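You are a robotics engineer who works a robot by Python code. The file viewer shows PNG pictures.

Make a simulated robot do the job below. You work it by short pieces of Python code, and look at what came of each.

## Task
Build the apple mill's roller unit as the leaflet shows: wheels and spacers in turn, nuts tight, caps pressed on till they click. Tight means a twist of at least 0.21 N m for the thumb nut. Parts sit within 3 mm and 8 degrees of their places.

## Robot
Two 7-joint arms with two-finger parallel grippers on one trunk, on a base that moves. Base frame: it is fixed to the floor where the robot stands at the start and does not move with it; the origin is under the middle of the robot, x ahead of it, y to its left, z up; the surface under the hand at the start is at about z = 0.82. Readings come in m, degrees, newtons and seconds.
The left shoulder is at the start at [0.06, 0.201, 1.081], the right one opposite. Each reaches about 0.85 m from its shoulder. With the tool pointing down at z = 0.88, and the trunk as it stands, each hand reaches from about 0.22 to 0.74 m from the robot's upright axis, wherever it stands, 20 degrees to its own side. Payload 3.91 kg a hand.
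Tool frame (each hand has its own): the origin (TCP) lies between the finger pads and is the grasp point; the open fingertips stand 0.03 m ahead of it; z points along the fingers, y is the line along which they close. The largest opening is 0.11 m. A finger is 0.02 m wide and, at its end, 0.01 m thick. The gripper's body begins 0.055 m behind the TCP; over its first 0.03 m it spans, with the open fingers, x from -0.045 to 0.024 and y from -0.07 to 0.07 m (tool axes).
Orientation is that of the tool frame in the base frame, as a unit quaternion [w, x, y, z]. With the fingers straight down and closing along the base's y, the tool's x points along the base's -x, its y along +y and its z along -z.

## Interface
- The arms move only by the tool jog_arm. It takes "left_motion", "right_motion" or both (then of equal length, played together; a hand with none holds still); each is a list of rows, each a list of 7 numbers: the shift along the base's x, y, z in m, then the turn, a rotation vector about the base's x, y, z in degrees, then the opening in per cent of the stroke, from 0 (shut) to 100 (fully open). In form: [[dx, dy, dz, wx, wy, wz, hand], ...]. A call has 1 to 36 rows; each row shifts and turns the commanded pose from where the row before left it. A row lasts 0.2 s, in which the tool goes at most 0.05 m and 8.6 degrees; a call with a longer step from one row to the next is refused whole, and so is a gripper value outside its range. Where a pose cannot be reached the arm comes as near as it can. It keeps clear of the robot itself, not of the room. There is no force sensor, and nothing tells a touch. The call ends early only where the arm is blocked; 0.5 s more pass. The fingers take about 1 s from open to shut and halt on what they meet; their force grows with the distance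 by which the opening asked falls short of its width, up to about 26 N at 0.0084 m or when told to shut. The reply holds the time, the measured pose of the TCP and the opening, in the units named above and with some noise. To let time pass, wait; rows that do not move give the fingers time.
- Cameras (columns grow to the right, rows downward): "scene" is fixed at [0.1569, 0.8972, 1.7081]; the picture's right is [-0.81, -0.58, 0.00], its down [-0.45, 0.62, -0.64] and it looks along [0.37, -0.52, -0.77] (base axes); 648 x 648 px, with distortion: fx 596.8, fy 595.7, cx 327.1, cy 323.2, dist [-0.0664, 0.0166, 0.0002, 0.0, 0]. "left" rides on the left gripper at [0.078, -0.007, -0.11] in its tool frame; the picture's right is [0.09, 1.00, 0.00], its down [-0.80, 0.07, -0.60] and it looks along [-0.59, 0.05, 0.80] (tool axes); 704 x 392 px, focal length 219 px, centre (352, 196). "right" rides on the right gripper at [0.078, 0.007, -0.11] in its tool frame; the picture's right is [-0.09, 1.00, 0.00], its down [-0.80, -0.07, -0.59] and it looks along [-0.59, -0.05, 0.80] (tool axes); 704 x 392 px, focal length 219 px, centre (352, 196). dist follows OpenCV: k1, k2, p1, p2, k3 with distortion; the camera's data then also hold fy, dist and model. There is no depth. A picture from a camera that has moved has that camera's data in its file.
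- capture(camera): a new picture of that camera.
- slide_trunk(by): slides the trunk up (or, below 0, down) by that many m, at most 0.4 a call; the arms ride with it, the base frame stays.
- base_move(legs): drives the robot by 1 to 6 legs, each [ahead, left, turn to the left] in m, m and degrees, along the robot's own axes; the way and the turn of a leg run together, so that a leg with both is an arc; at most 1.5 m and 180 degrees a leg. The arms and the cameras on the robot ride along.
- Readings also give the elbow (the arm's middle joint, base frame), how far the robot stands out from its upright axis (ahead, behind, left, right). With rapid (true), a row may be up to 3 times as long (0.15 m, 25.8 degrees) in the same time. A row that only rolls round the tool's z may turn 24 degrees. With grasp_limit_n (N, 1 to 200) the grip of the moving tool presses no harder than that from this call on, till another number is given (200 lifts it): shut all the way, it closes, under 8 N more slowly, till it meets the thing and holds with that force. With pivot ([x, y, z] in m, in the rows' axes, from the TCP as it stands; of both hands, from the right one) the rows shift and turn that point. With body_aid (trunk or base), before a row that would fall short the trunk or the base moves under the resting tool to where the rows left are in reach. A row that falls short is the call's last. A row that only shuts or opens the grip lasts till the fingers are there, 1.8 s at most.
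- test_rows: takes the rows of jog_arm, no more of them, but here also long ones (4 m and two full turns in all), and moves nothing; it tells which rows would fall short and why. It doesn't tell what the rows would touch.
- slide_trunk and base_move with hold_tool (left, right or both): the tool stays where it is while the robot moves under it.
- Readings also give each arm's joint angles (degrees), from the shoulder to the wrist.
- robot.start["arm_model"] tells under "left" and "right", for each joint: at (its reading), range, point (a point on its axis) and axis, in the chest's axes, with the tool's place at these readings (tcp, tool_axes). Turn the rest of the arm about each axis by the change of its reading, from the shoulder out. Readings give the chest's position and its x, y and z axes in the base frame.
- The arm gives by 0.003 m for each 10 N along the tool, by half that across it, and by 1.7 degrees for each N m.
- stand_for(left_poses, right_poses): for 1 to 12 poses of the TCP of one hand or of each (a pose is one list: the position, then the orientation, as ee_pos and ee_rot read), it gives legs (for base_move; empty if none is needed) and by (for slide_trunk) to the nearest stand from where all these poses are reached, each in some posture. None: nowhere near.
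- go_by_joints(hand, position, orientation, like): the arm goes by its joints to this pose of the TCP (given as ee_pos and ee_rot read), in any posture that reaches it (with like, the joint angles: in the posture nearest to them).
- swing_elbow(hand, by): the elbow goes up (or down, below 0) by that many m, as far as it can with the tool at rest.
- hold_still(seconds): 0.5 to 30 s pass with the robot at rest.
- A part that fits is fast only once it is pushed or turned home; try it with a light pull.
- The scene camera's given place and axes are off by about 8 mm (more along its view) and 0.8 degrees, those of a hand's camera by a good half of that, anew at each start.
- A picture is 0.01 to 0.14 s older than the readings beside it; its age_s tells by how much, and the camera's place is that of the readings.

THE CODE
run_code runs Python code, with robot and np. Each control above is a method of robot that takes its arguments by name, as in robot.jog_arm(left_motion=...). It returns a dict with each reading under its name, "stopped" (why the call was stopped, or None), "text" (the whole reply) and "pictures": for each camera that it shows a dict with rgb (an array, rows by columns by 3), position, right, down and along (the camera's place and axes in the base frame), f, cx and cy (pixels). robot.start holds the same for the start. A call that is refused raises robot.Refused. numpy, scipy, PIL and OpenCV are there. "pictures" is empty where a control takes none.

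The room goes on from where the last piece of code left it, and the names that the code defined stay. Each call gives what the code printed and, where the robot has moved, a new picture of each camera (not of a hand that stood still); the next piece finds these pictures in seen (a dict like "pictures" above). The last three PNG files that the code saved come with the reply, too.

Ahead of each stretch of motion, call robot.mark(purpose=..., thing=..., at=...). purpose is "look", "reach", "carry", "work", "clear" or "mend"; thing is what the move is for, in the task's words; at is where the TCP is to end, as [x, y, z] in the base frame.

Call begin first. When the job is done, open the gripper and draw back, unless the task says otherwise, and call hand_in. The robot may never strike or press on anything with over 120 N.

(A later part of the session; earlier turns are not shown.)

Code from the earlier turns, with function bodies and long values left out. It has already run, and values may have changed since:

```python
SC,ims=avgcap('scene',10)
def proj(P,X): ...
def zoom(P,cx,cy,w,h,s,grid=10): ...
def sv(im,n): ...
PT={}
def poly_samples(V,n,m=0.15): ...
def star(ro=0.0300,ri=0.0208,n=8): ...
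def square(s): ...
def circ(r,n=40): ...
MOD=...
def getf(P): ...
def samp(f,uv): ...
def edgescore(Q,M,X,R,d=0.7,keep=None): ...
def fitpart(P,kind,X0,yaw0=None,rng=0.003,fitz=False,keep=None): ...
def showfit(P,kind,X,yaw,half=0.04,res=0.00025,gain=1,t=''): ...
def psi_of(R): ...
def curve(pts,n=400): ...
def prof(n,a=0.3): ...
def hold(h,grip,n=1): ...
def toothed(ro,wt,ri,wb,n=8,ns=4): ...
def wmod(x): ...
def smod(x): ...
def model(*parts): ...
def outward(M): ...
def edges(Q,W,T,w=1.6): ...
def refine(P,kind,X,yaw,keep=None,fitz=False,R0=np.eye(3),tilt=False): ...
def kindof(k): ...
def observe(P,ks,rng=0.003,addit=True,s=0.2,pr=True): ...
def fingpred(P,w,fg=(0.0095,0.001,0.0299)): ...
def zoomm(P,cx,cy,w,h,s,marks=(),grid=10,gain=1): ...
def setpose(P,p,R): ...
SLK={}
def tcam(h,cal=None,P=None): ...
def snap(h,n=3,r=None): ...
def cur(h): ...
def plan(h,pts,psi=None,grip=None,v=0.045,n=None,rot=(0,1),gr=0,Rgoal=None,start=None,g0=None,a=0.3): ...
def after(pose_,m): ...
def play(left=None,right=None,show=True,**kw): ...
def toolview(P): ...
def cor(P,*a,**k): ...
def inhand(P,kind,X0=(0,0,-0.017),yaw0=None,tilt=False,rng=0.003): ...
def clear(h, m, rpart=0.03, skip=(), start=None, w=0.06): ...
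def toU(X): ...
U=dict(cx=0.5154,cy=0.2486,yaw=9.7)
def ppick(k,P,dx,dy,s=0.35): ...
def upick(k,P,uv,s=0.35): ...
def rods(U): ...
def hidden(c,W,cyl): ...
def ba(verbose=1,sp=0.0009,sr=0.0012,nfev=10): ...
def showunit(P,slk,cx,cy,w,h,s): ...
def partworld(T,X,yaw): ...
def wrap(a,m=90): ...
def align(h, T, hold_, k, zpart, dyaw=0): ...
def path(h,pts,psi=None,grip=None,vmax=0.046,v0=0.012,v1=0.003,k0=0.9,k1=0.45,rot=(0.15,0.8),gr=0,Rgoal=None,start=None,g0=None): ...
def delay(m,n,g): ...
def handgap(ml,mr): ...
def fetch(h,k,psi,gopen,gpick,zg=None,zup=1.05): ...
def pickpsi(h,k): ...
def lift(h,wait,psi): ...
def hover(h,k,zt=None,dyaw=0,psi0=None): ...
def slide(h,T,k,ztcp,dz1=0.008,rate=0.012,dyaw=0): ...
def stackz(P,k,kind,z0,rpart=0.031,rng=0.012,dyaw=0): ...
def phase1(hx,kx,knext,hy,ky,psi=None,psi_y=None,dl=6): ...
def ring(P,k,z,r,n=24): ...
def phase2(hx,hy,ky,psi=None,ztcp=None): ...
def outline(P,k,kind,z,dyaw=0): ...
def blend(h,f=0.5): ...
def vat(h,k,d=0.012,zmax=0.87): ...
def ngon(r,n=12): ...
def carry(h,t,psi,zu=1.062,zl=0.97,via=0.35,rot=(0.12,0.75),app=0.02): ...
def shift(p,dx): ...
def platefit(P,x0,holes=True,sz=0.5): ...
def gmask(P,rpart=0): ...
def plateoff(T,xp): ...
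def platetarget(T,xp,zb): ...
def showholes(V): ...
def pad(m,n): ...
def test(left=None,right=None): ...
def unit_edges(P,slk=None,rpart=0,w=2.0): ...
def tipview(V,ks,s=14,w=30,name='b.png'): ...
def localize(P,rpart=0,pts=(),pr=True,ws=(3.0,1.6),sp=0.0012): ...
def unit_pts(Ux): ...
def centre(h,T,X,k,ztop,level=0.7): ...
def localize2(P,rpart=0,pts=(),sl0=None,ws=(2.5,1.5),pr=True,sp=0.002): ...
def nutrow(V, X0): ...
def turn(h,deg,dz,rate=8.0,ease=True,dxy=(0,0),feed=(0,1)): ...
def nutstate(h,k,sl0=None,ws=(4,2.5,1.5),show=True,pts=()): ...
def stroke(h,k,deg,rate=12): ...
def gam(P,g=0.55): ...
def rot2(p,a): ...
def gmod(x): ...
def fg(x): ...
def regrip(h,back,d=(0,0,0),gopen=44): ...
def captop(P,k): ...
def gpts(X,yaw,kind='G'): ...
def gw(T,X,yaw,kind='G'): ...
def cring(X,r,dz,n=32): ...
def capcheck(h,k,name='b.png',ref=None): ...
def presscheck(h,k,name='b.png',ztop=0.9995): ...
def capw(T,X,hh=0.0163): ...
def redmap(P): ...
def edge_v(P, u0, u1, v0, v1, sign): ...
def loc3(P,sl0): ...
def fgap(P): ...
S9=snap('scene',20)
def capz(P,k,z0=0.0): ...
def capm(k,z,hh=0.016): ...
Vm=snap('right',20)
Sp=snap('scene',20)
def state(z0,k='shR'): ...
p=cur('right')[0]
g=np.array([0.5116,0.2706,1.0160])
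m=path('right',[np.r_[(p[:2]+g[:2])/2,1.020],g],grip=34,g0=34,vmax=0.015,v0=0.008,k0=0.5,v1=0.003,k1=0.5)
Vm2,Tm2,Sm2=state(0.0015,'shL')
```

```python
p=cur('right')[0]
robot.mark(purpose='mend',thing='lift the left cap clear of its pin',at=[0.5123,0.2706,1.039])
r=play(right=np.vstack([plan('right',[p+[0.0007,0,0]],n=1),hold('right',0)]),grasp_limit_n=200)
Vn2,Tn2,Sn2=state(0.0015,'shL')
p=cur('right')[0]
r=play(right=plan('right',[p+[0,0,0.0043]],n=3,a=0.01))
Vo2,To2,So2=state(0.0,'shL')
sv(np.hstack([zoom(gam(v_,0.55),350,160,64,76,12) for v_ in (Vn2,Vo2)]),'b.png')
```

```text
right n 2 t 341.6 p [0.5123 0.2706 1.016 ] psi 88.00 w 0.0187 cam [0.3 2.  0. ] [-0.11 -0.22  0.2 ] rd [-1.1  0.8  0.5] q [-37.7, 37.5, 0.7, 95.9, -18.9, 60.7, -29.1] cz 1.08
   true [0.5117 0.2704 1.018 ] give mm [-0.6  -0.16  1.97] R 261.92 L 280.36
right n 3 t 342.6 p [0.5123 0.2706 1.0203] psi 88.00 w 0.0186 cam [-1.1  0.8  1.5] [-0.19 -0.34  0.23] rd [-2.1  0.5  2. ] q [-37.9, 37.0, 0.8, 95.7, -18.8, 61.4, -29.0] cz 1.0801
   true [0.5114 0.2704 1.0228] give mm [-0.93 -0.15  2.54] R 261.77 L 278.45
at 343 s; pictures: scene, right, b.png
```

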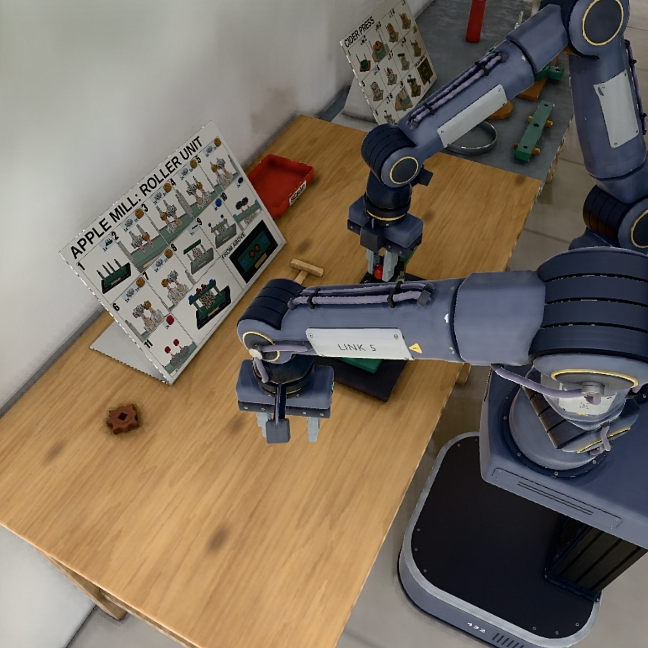

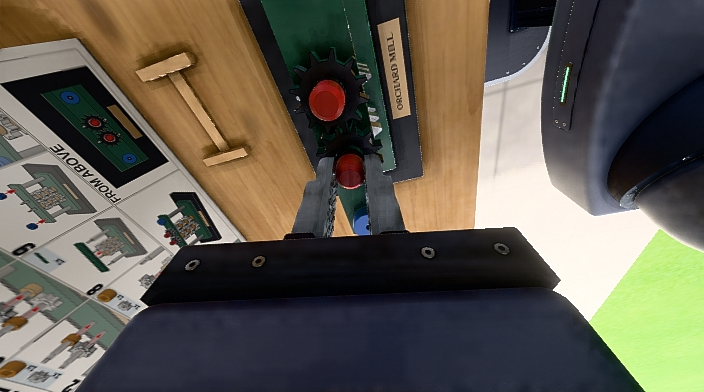

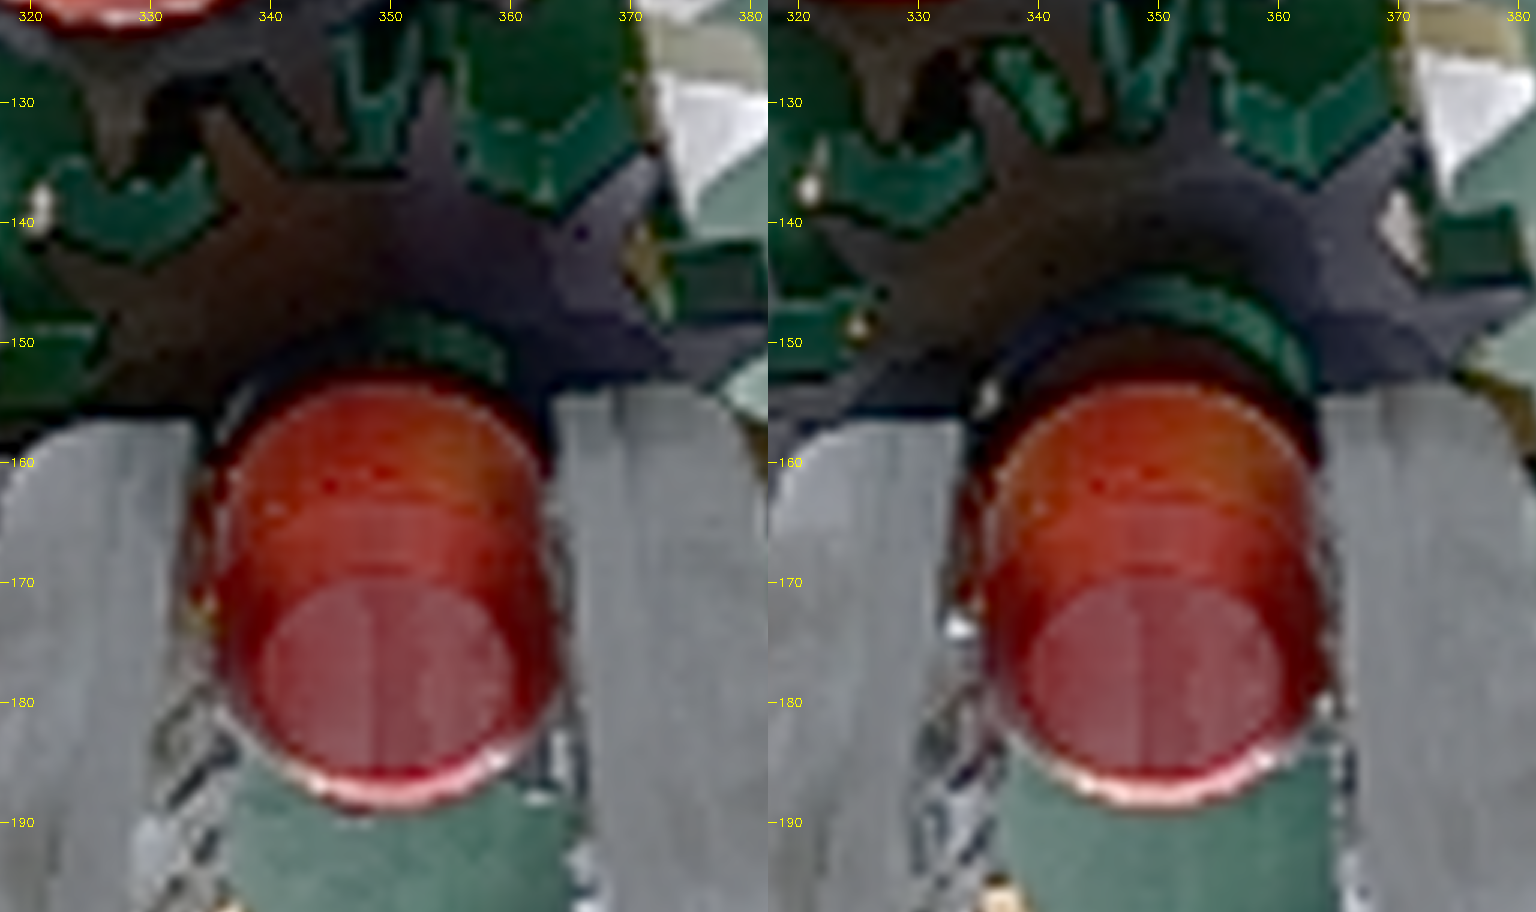

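```python
p=cur('right')[0]
r=play(right=plan('right',[np.r_[p[:2],1.039]],n=4,a=0.3))
Vt2=snap('right',12); Tt2=loc3(Vt2,np.array([0,0,0.0015])); print(Tt2[0],Tt2[0]-cur('right')[0])
assert np.abs(Tt2[0][:2]-Tn2[0][:2]).max()<0.0009
robot.mark(purpose='work',thing='set the left cap on and press it home',at=[float(p[0]),float(p[1]),1.010])
r=play(right=path('right',[np.r_[p[0]+0.0002,p[1],1.0152]],vmax=0.006,v0=0.004,k0=0.4,v1=0.0015,k1=0.25))
Vu2,Tu2,Su2=state(0.003,'shL')
sv(np.hstack([zoom(gam(v_,0.55),350,160,64,76,12) for v_ in (Vt2,Vu2)]),'b.png')
```

```text
right n 4 t 343.8 p [0.5123 0.2706 1.039 ] psi 88.00 w 0.0186 cam [-1.7  0.8  1.1] [-0.09 -0.25  0.3 ] rd [-1.9  1.7  1.7] q [-38.2, 35.7, 1.2, 94.0, -18.3, 64.5, -29.5] cz 1.08
[0.5114 0.2708 1.041 ] [-0.0009  0.0002  0.002 ]
right n 7 t 345.5 p [0.5125 0.2706 1.0152] psi 88.00 w 0.0186 cam [-1.1  1.9  1.3] [-0.07 -0.2   0.22] rd [-1.8  0.   2.1] q [-37.6, 37.5, 0.8, 96.0, -19.0, 60.7, -29.0] cz 1.0813
   true [0.5116 0.27   1.0177] give mm [-0.88 -0.62  2.52] R 262.55 L 280.3
at 346 s; pictures: scene, right, b.png
```

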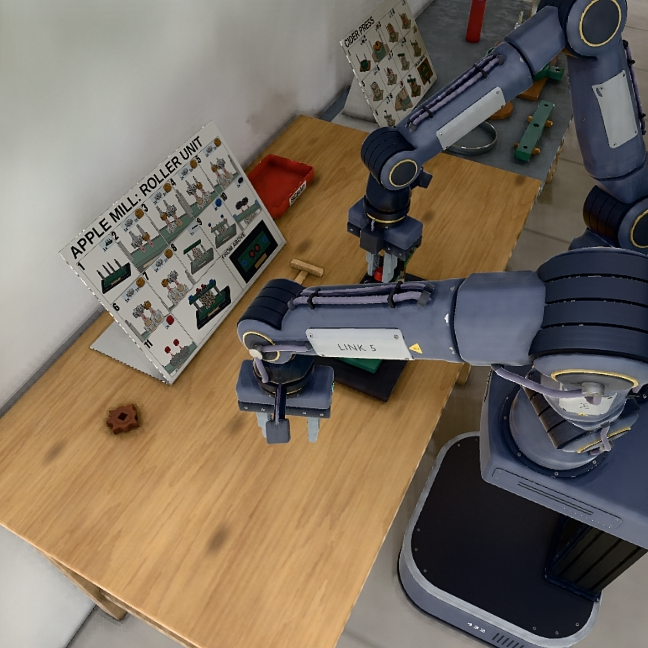

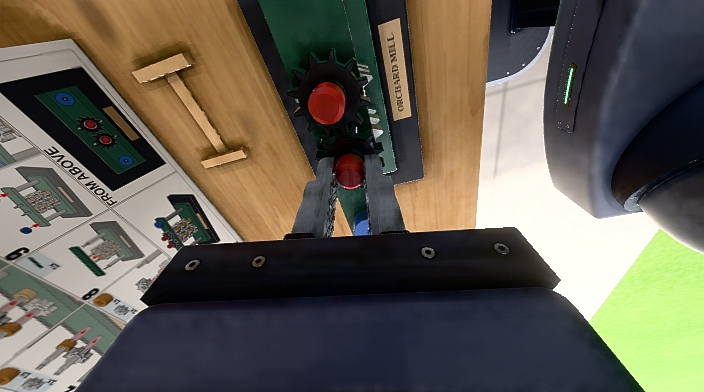

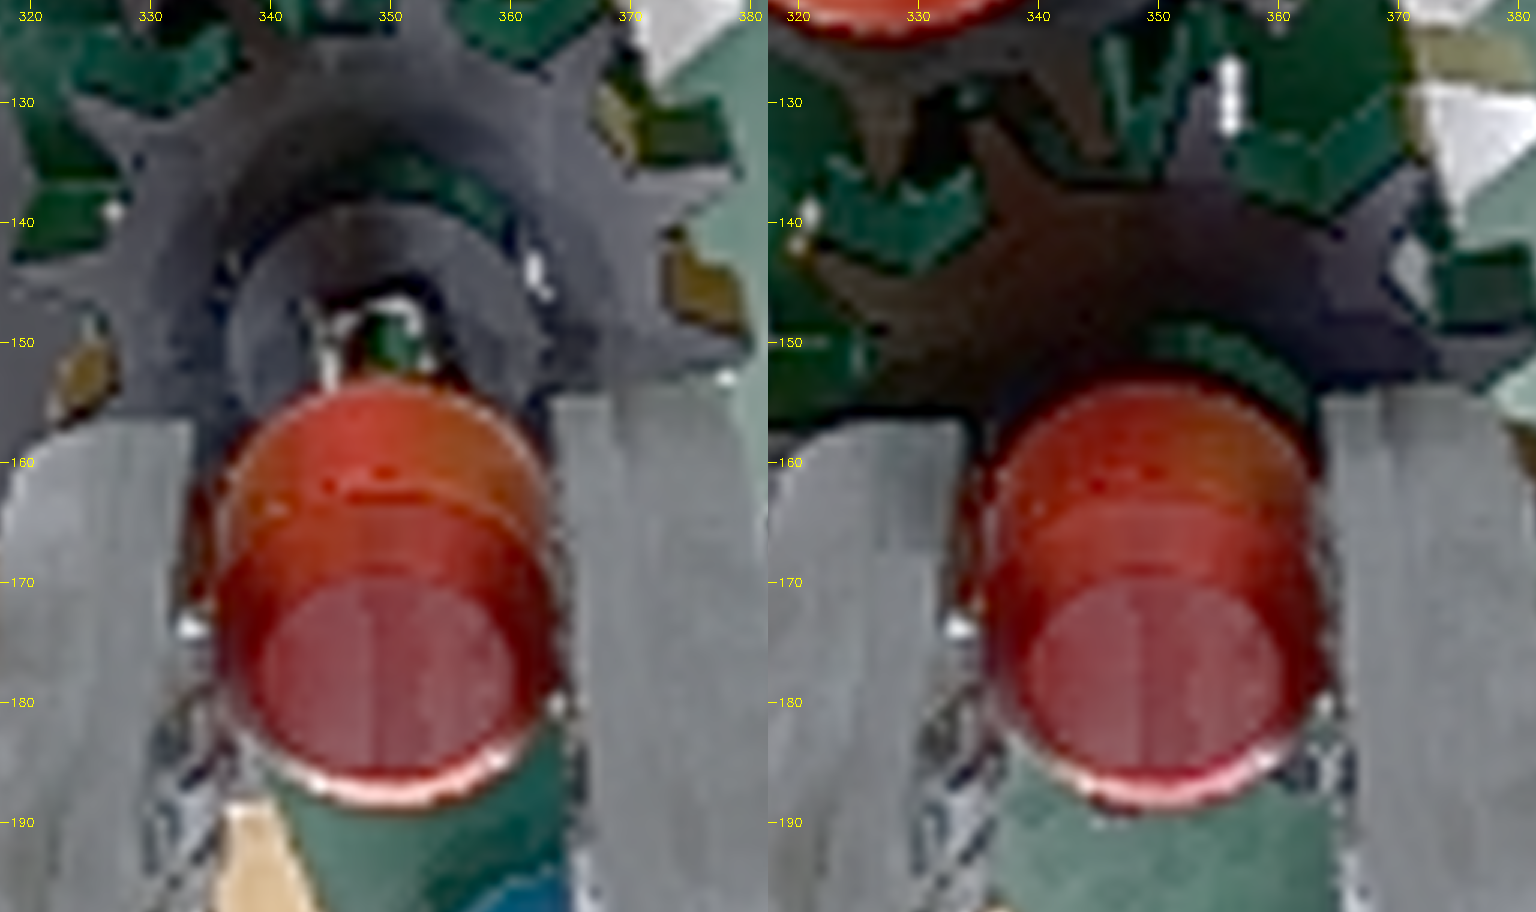

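```python
for z in (1.0132,1.0116,1.0104,1.0092):
    p=cur('right')[0]; r=play(right=plan('right',[np.r_[p[:2],z]],n=1),show=False)
    print('cmd',z); Vu3,Tu3,Su3=state(1.0172-z,'shL')
sv(np.hstack([zoom(gam(v_,0.55),350,160,64,76,12) for v_ in (Vu2,Vu3)]),'b.png')
sv(np.hstack([zoom(gam(s_,0.6),382,268,40,44,16,grid=5) for s_ in (Su2,Su3)]),'a.png')
```

```text
cmd 1.0132
   true [0.5117 0.2702 1.0177] give mm [-0.75 -0.39  4.46] R 262.57 L 280.4
cmd 1.0116
   true [0.5118 0.2703 1.0167] give mm [-0.67 -0.33  5.14] R 262.39 L 280.7
cmd 1.0104
   true [0.5118 0.2702 1.0166] give mm [-0.68 -0.37  6.25] R 263.04 L 280.78
cmd 1.0092
   true [0.5119 0.2702 1.0163] give mm [-0.57 -0.39  7.07] R 263.63 L 280.67
at 347 s; pictures: scene, b.png, a.png
```

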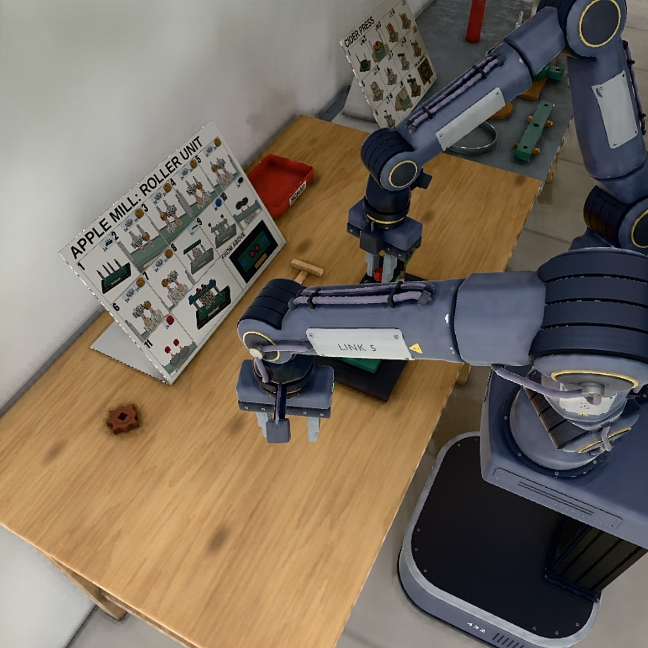

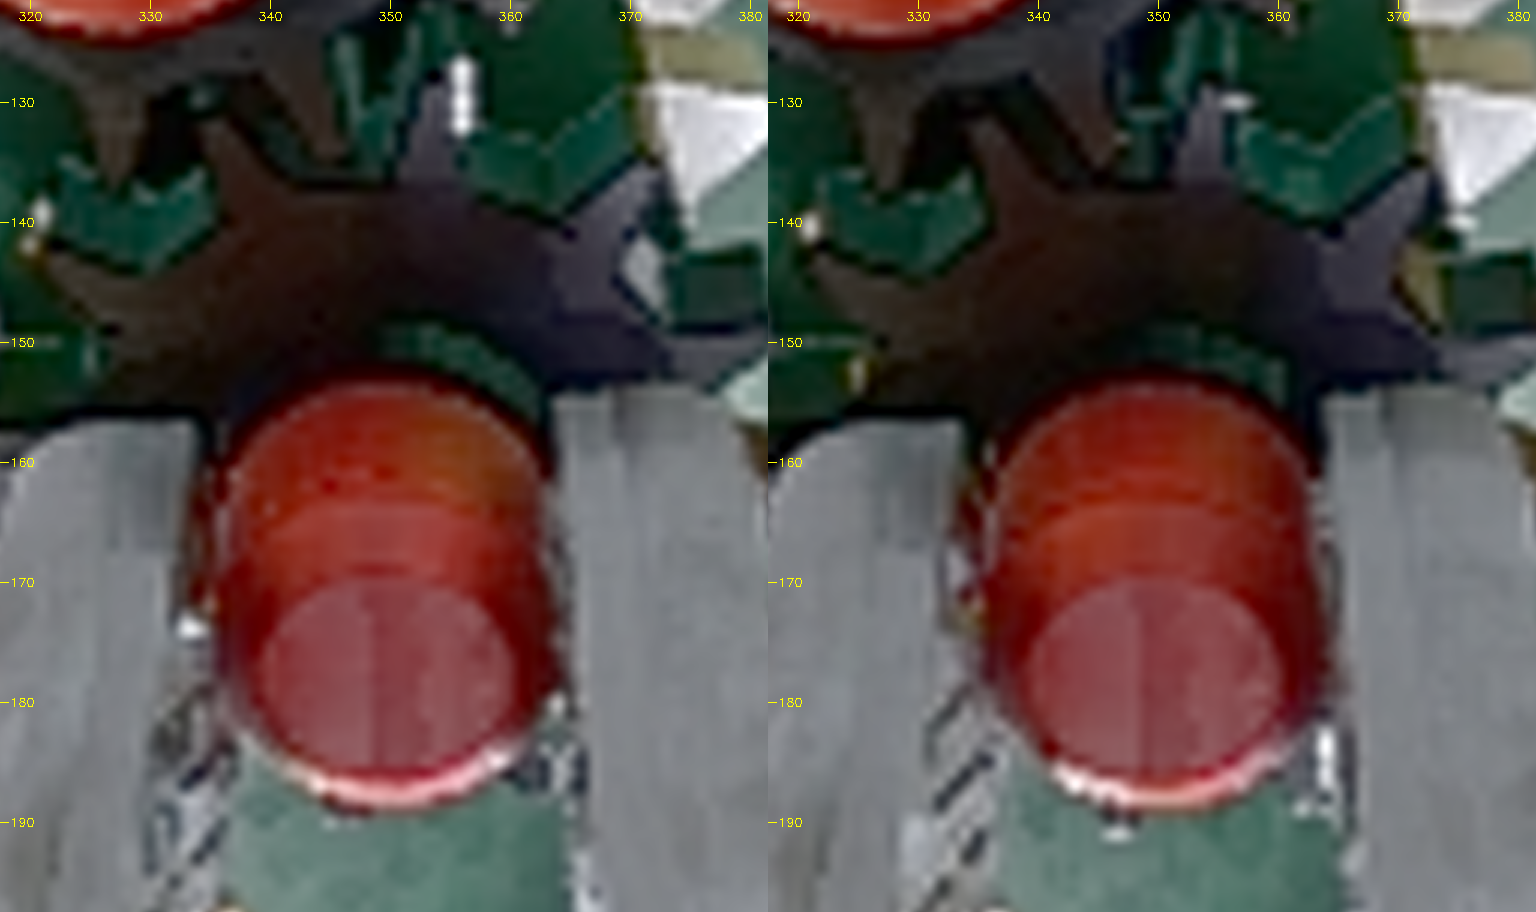

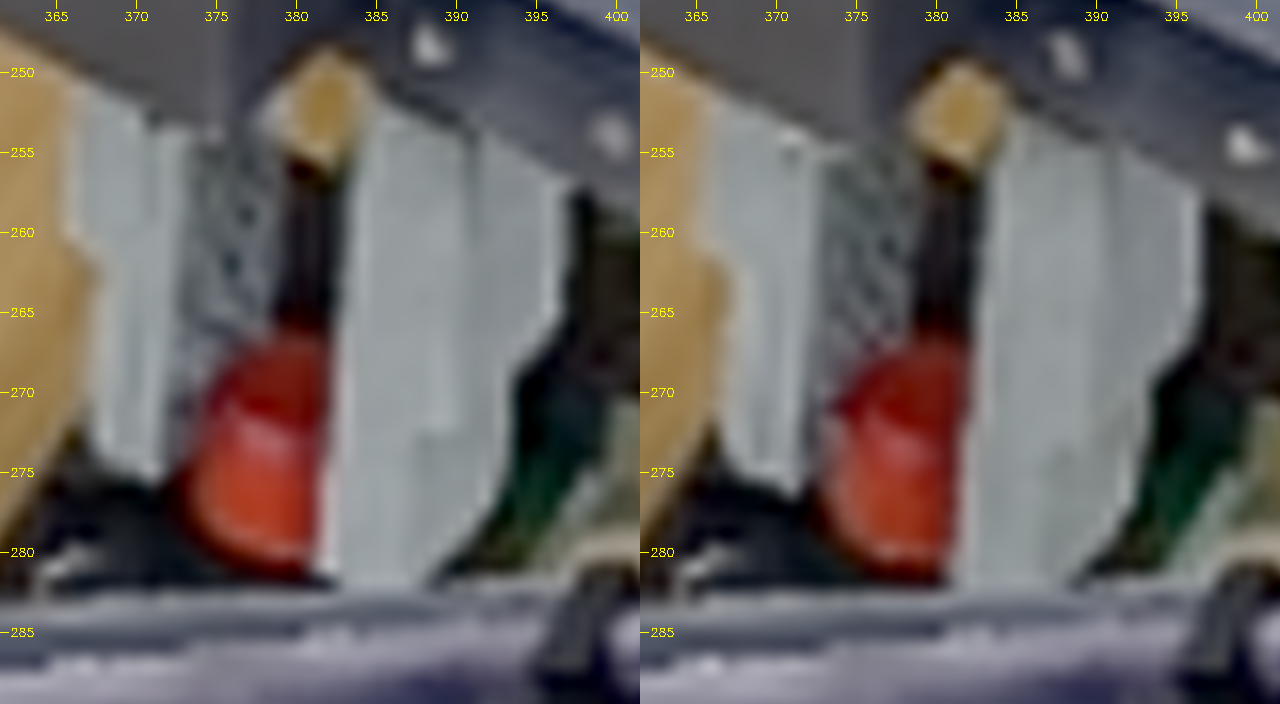

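```python
p=cur('right')[0]
robot.mark(purpose='work',thing='try the left cap with a light pull',at=[float(p[0]),float(p[1]),1.0158])
r=play(right=plan('right',[np.r_[p[:2],1.0158]],n=4,a=0.3))
Vu4,Tu4,Su4=state(0.0007,'shL')
```

```text
right n 4 t 348.4 p [0.5125 0.2706 1.0158] psi 88.00 w 0.0189 cam [-0.7  1.4  0.5] [-0.12 -0.31  0.27] rd [-1.1  0.5 -0.3] q [-37.6, 37.5, 0.8, 96.2, -19.2, 60.4, -28.9] cz 1.0802
   true [0.5119 0.2702 1.0162] give mm [-0.56 -0.36  0.35] R 263.53 L 280.64
at 348 s; pictures: scene
```

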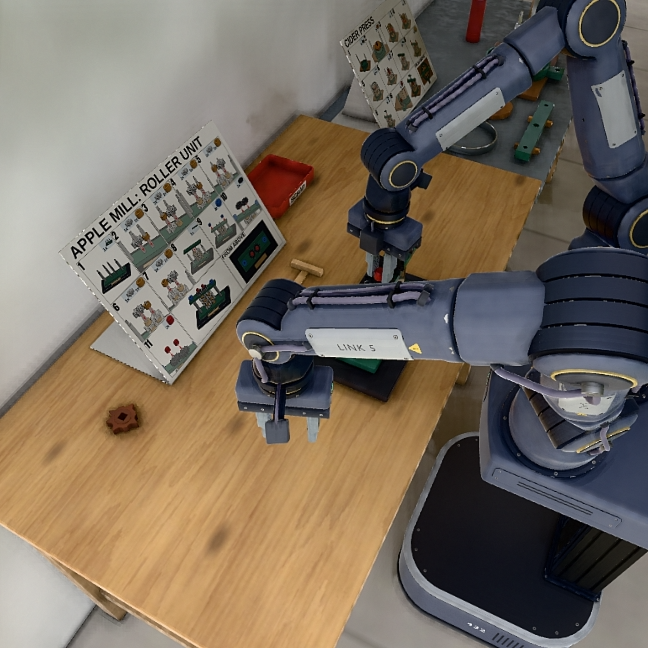

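```python
robot.mark(purpose='clear',thing='finished roller unit',at=[0.55,-0.03,1.06])
r=play(right=hold('right',55))
Vz,Tz,Sz=state(0.0015,'shL'); print(capz(Vz,'shL',0.0015))
TT=localize2(Vz,0.03); Qw=cor(Vz,slk=SLK[id(Vz)]); Vg=gam(Vz,0.5)
mk=proj(Qw,np.vstack([capm('shL',1.0002),capm('shR',1.0002)]+[gpts(np.r_[PT[k][:2],0.9837],U['yaw'])[MOD['G'][2]!=1] for k in ('shL','shR')]))
sv(np.hstack([zoomm(Vg,340,130,90,140,7,mk,grid=10),zoom(Vg,340,130,90,140,7,grid=10)]),'b.png')
p=cur('right')[0]; g=np.array([0.55,-0.03,1.06])
m=path('right',[p+[0,0,0.025],np.r_[p[0]+0.004,p[1]-0.03,1.07],np.r_[0.53,0.12,1.072],g],88,100,gr=0.3,v1=0.012,k1=0.7)
print(np.round(m,4)); print(clear('right',m,0,w=0.06)); test(None,m)
```

```text
right n 1 t 349.4 p [0.5125 0.2706 1.0158] psi 88.00 w 0.0603 cam [-2.4  2.3  0.8] [-0.13 -0.15  0.32] rd [-2.1  1.3  0. ] q [-37.6, 37.5, 0.9, 96.1, -19.0, 60.5, -28.9] cz 1.0804
   true [0.5108 0.2707 1.0172] give mm [-1.71  0.11  1.38] R 263.46 L 280.7
(array([0.5108, 0.2707, 1.0172]), 168.44, 0.9998)
loc right [-1.69  0.14  1.35] [ 0.09 -0.06  0.22] n 143 med 0.09 sd [0.32 0.64 0.36] 0.1
[[  0.0004  -0.0034   0.018    0.       0.      -0.      55.    ]
 [  0.0036  -0.0297   0.024    0.0012   0.001   -0.      55.    ]
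 [  0.005   -0.0431   0.009    0.0095   0.0081  -0.     100.    ]
 [  0.0052  -0.044    0.0022   0.013    0.0111  -0.     100.    ]
 [  0.0054  -0.044   -0.0006   0.0137   0.0116  -0.     100.    ]
 [  0.0056  -0.044   -0.002    0.0114   0.0097  -0.     100.    ]
 [  0.0057  -0.0439  -0.0028   0.0047   0.004   -0.     100.    ]
 [  0.0042  -0.0321  -0.0024   0.       0.      -0.     100.    ]
 [  0.0022  -0.0164  -0.0013   0.       0.      -0.     100.    ]]
[ 21.  26.  43.  56.  64.  78. 108. 141. 165.]
at 349 s; pictures: scene, right, b.png
```

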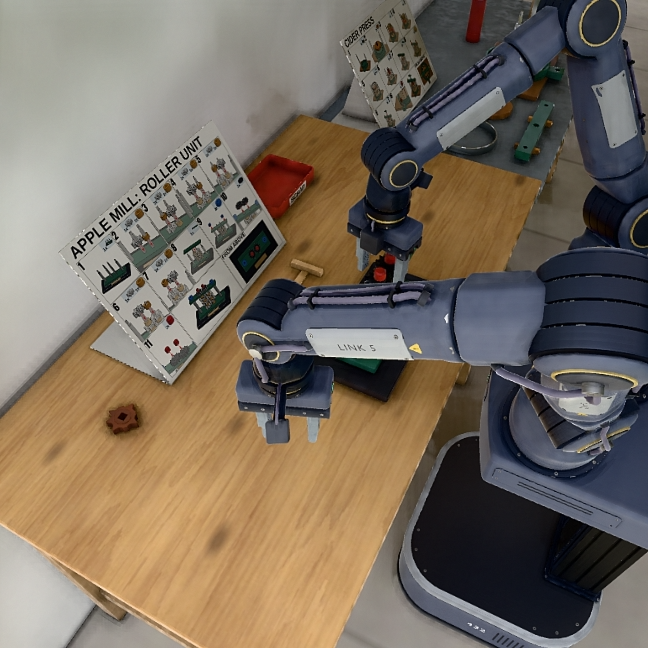

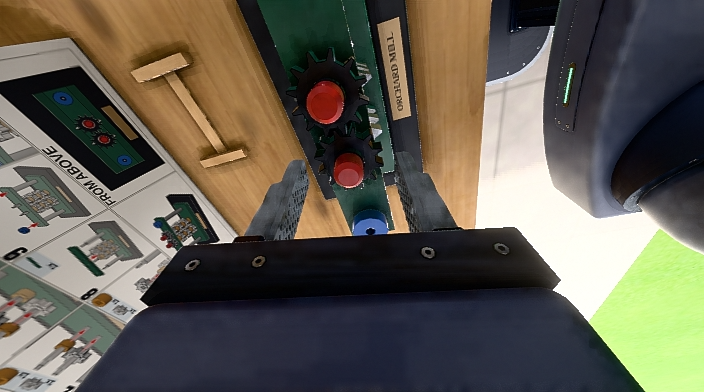

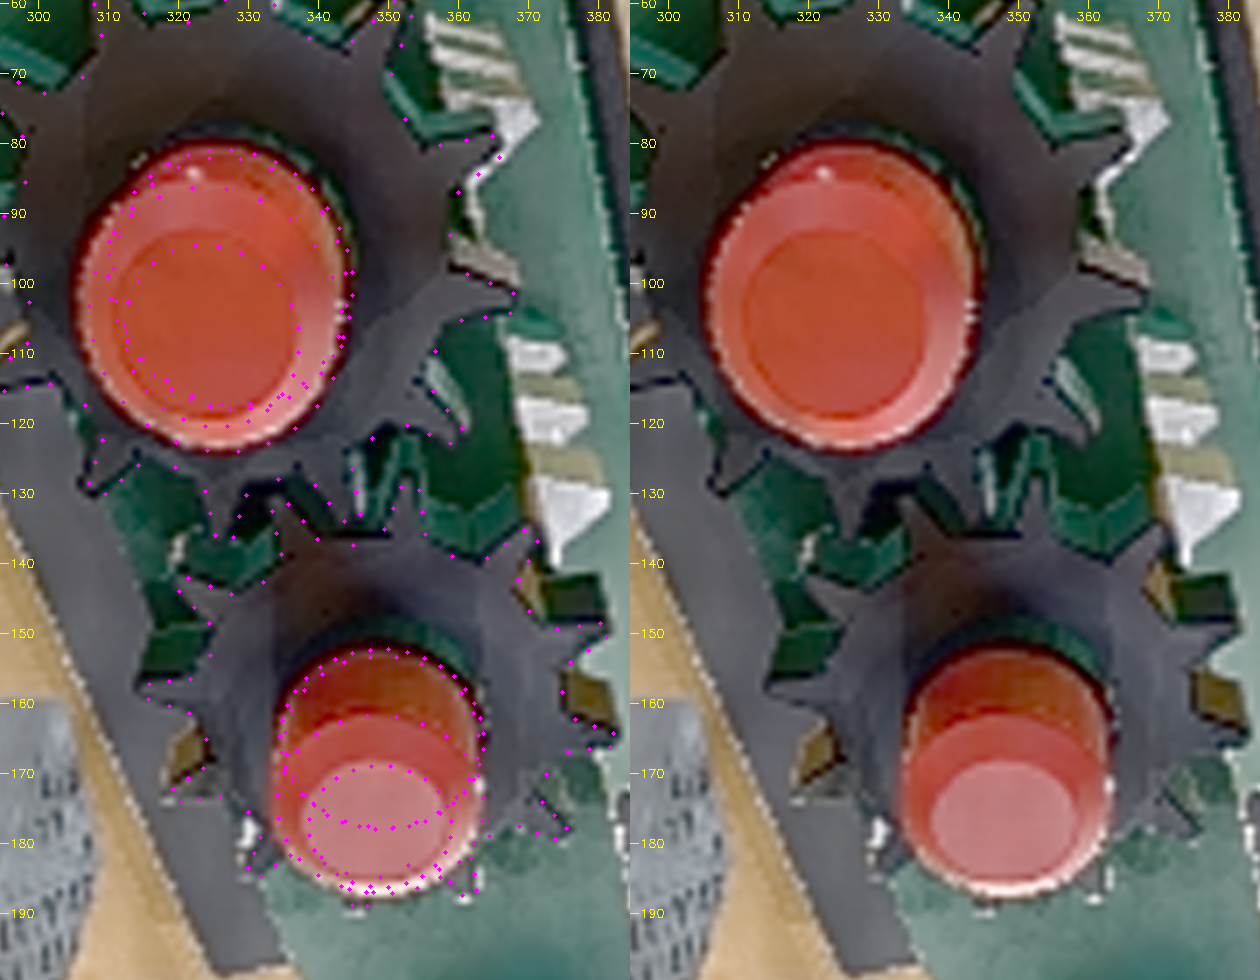

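```python
r=play(right=m)
Sf=snap('scene',20); print('R',edge_v(Sf,387,390,260,266,-1),'L',edge_v(Sf,377,380,277,281,-1))
sv(zoom(gam(Sf,0.7),385,290,150,150,6,grid=0),'a.png')
print(r['left_ee_pos'],r['left_width'],r['right_ee_pos'],r['right_width'])
sv(np.hstack([SC['rgb'],Sf['rgb']]),'b.png')
```

```text
right n 9 t 352.0 p [ 0.55 -0.03  1.06] psi 88.00 w 0.1095 cam [-4.4 -0.2  1.9] [ 0.07 -0.39  0.31] rd [-2.3  0.5  1.3] q [-8.9, 7.4, -10.2, 108.4, -20.8, 65.0, -71.0] cz 1.0793
R 263.46 L 280.44
[0.4401, 0.601, 1.0284] 0.0495 [0.5477, -0.0295, 1.0613] 0.1095
at 352 s; pictures: scene, right, a.png, b.png
```

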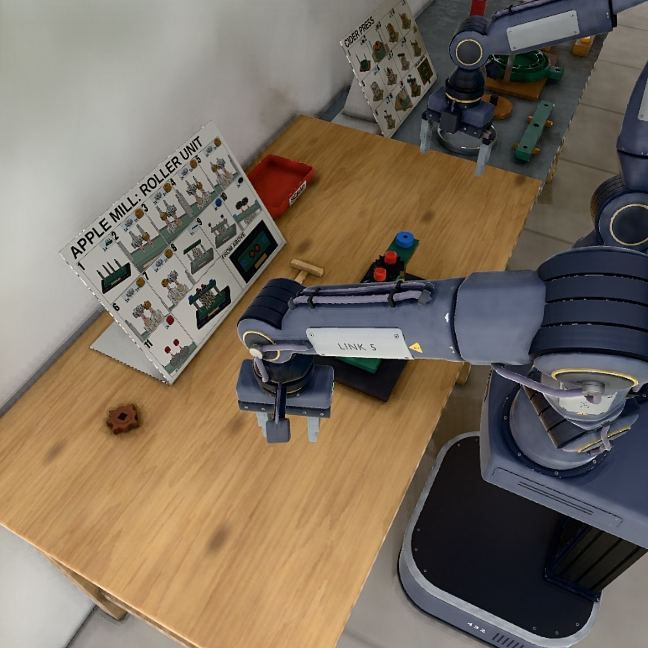

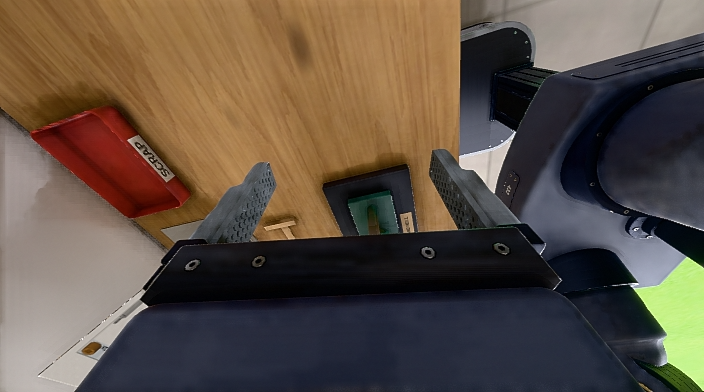

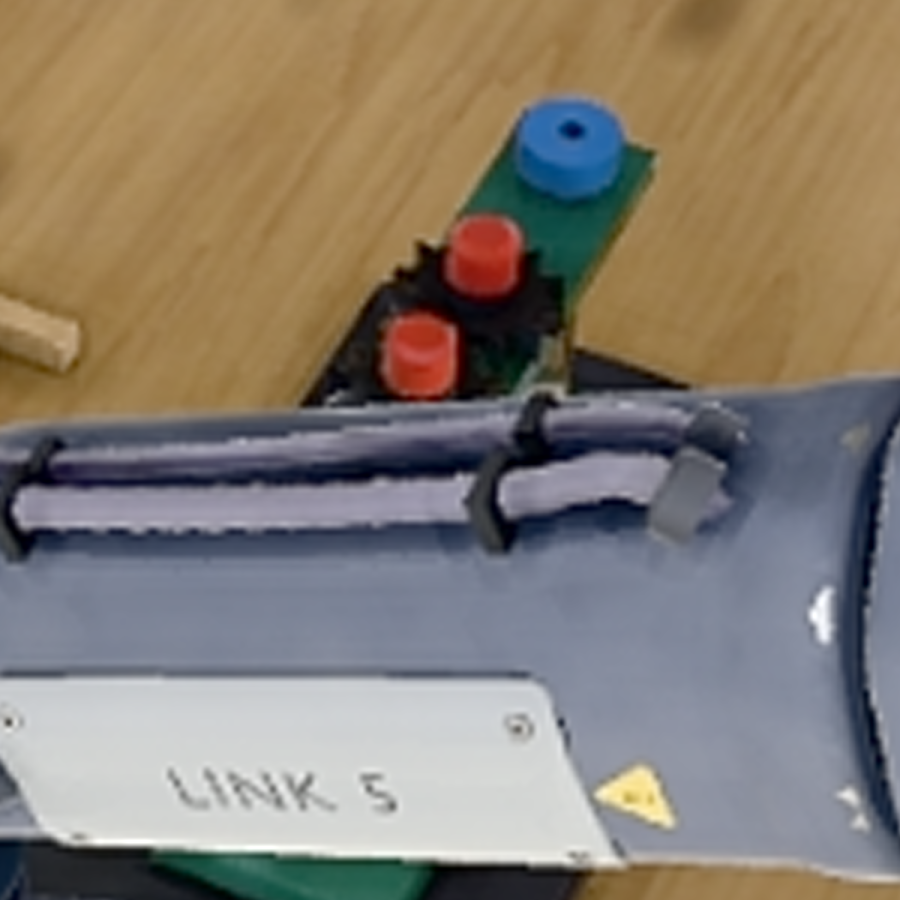

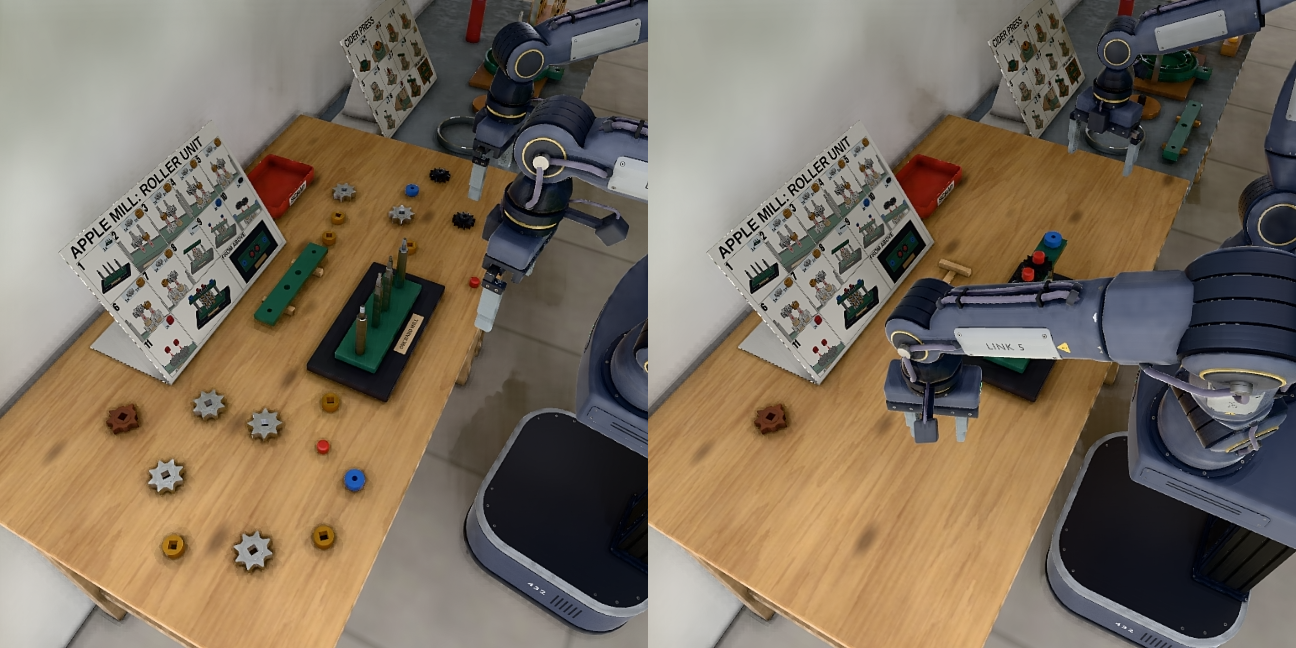

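```python
for n_,s_ in (('high, earlier',S9),('high, earlier',Sp),('clicked, fingers open',Sz),('final',Sf),('final again',snap('scene',20))):
    print(n_,'L top',edge_v(s_,378,382,264,268,1),'top-face near edge',edge_v({'f32':s_['f32'][...,[1,1,1]]},378,381,270,274,1),'arm edge',edge_v(s_,366,370,279,285,1))
sv(np.hstack([zoom(gam(s_,0.6),383,266,32,44,15,grid=5) for s_ in (Sp,Sz,Sf)]),'a.png')
```

```text
high, earlier L top 266.57 top-face near edge 272.43 arm edge 282.71
high, earlier L top 266.58 top-face near edge 272.41 arm edge 282.59
clicked, fingers open L top 266.94 top-face near edge 272.92 arm edge 282.87
final L top 266.97 top-face near edge 272.94 arm edge 282.48
final again L top 266.97 top-face near edge 272.93 arm edge 282.48
at 352 s; pictures: a.png
```

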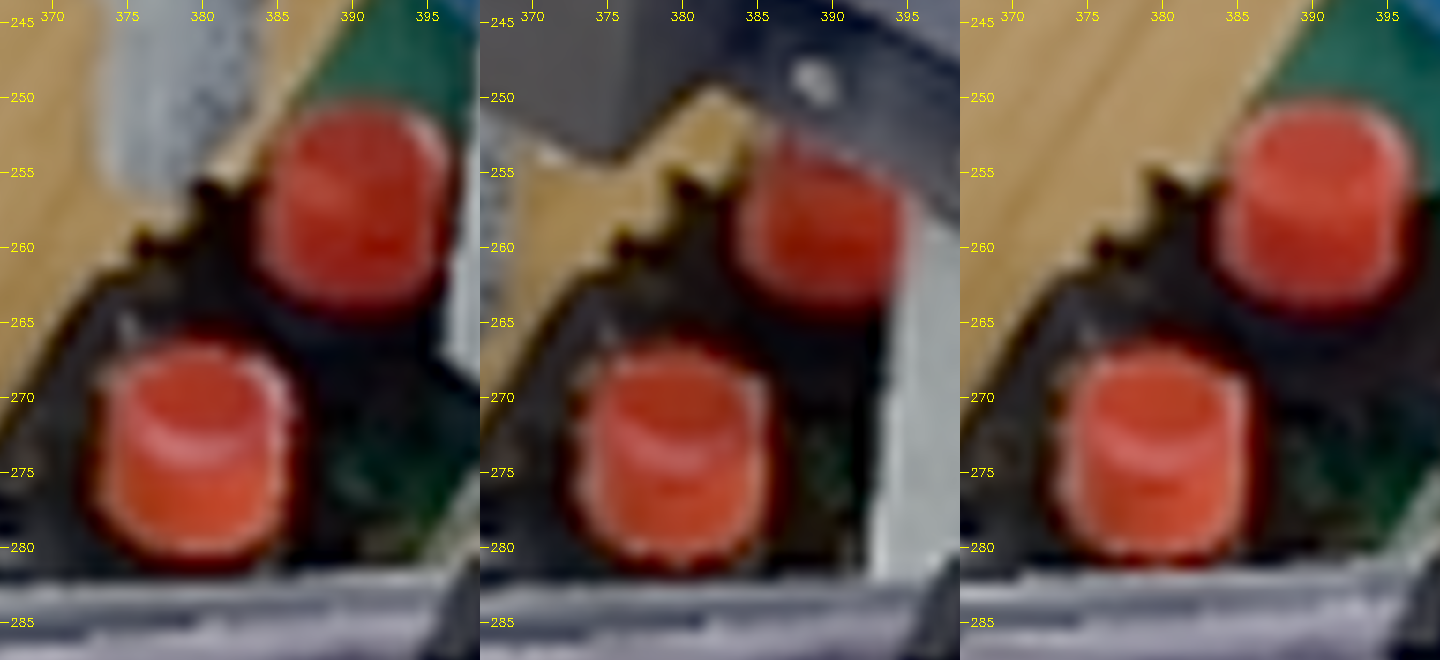

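Request:
hand_in()

```text
Handed in.
```

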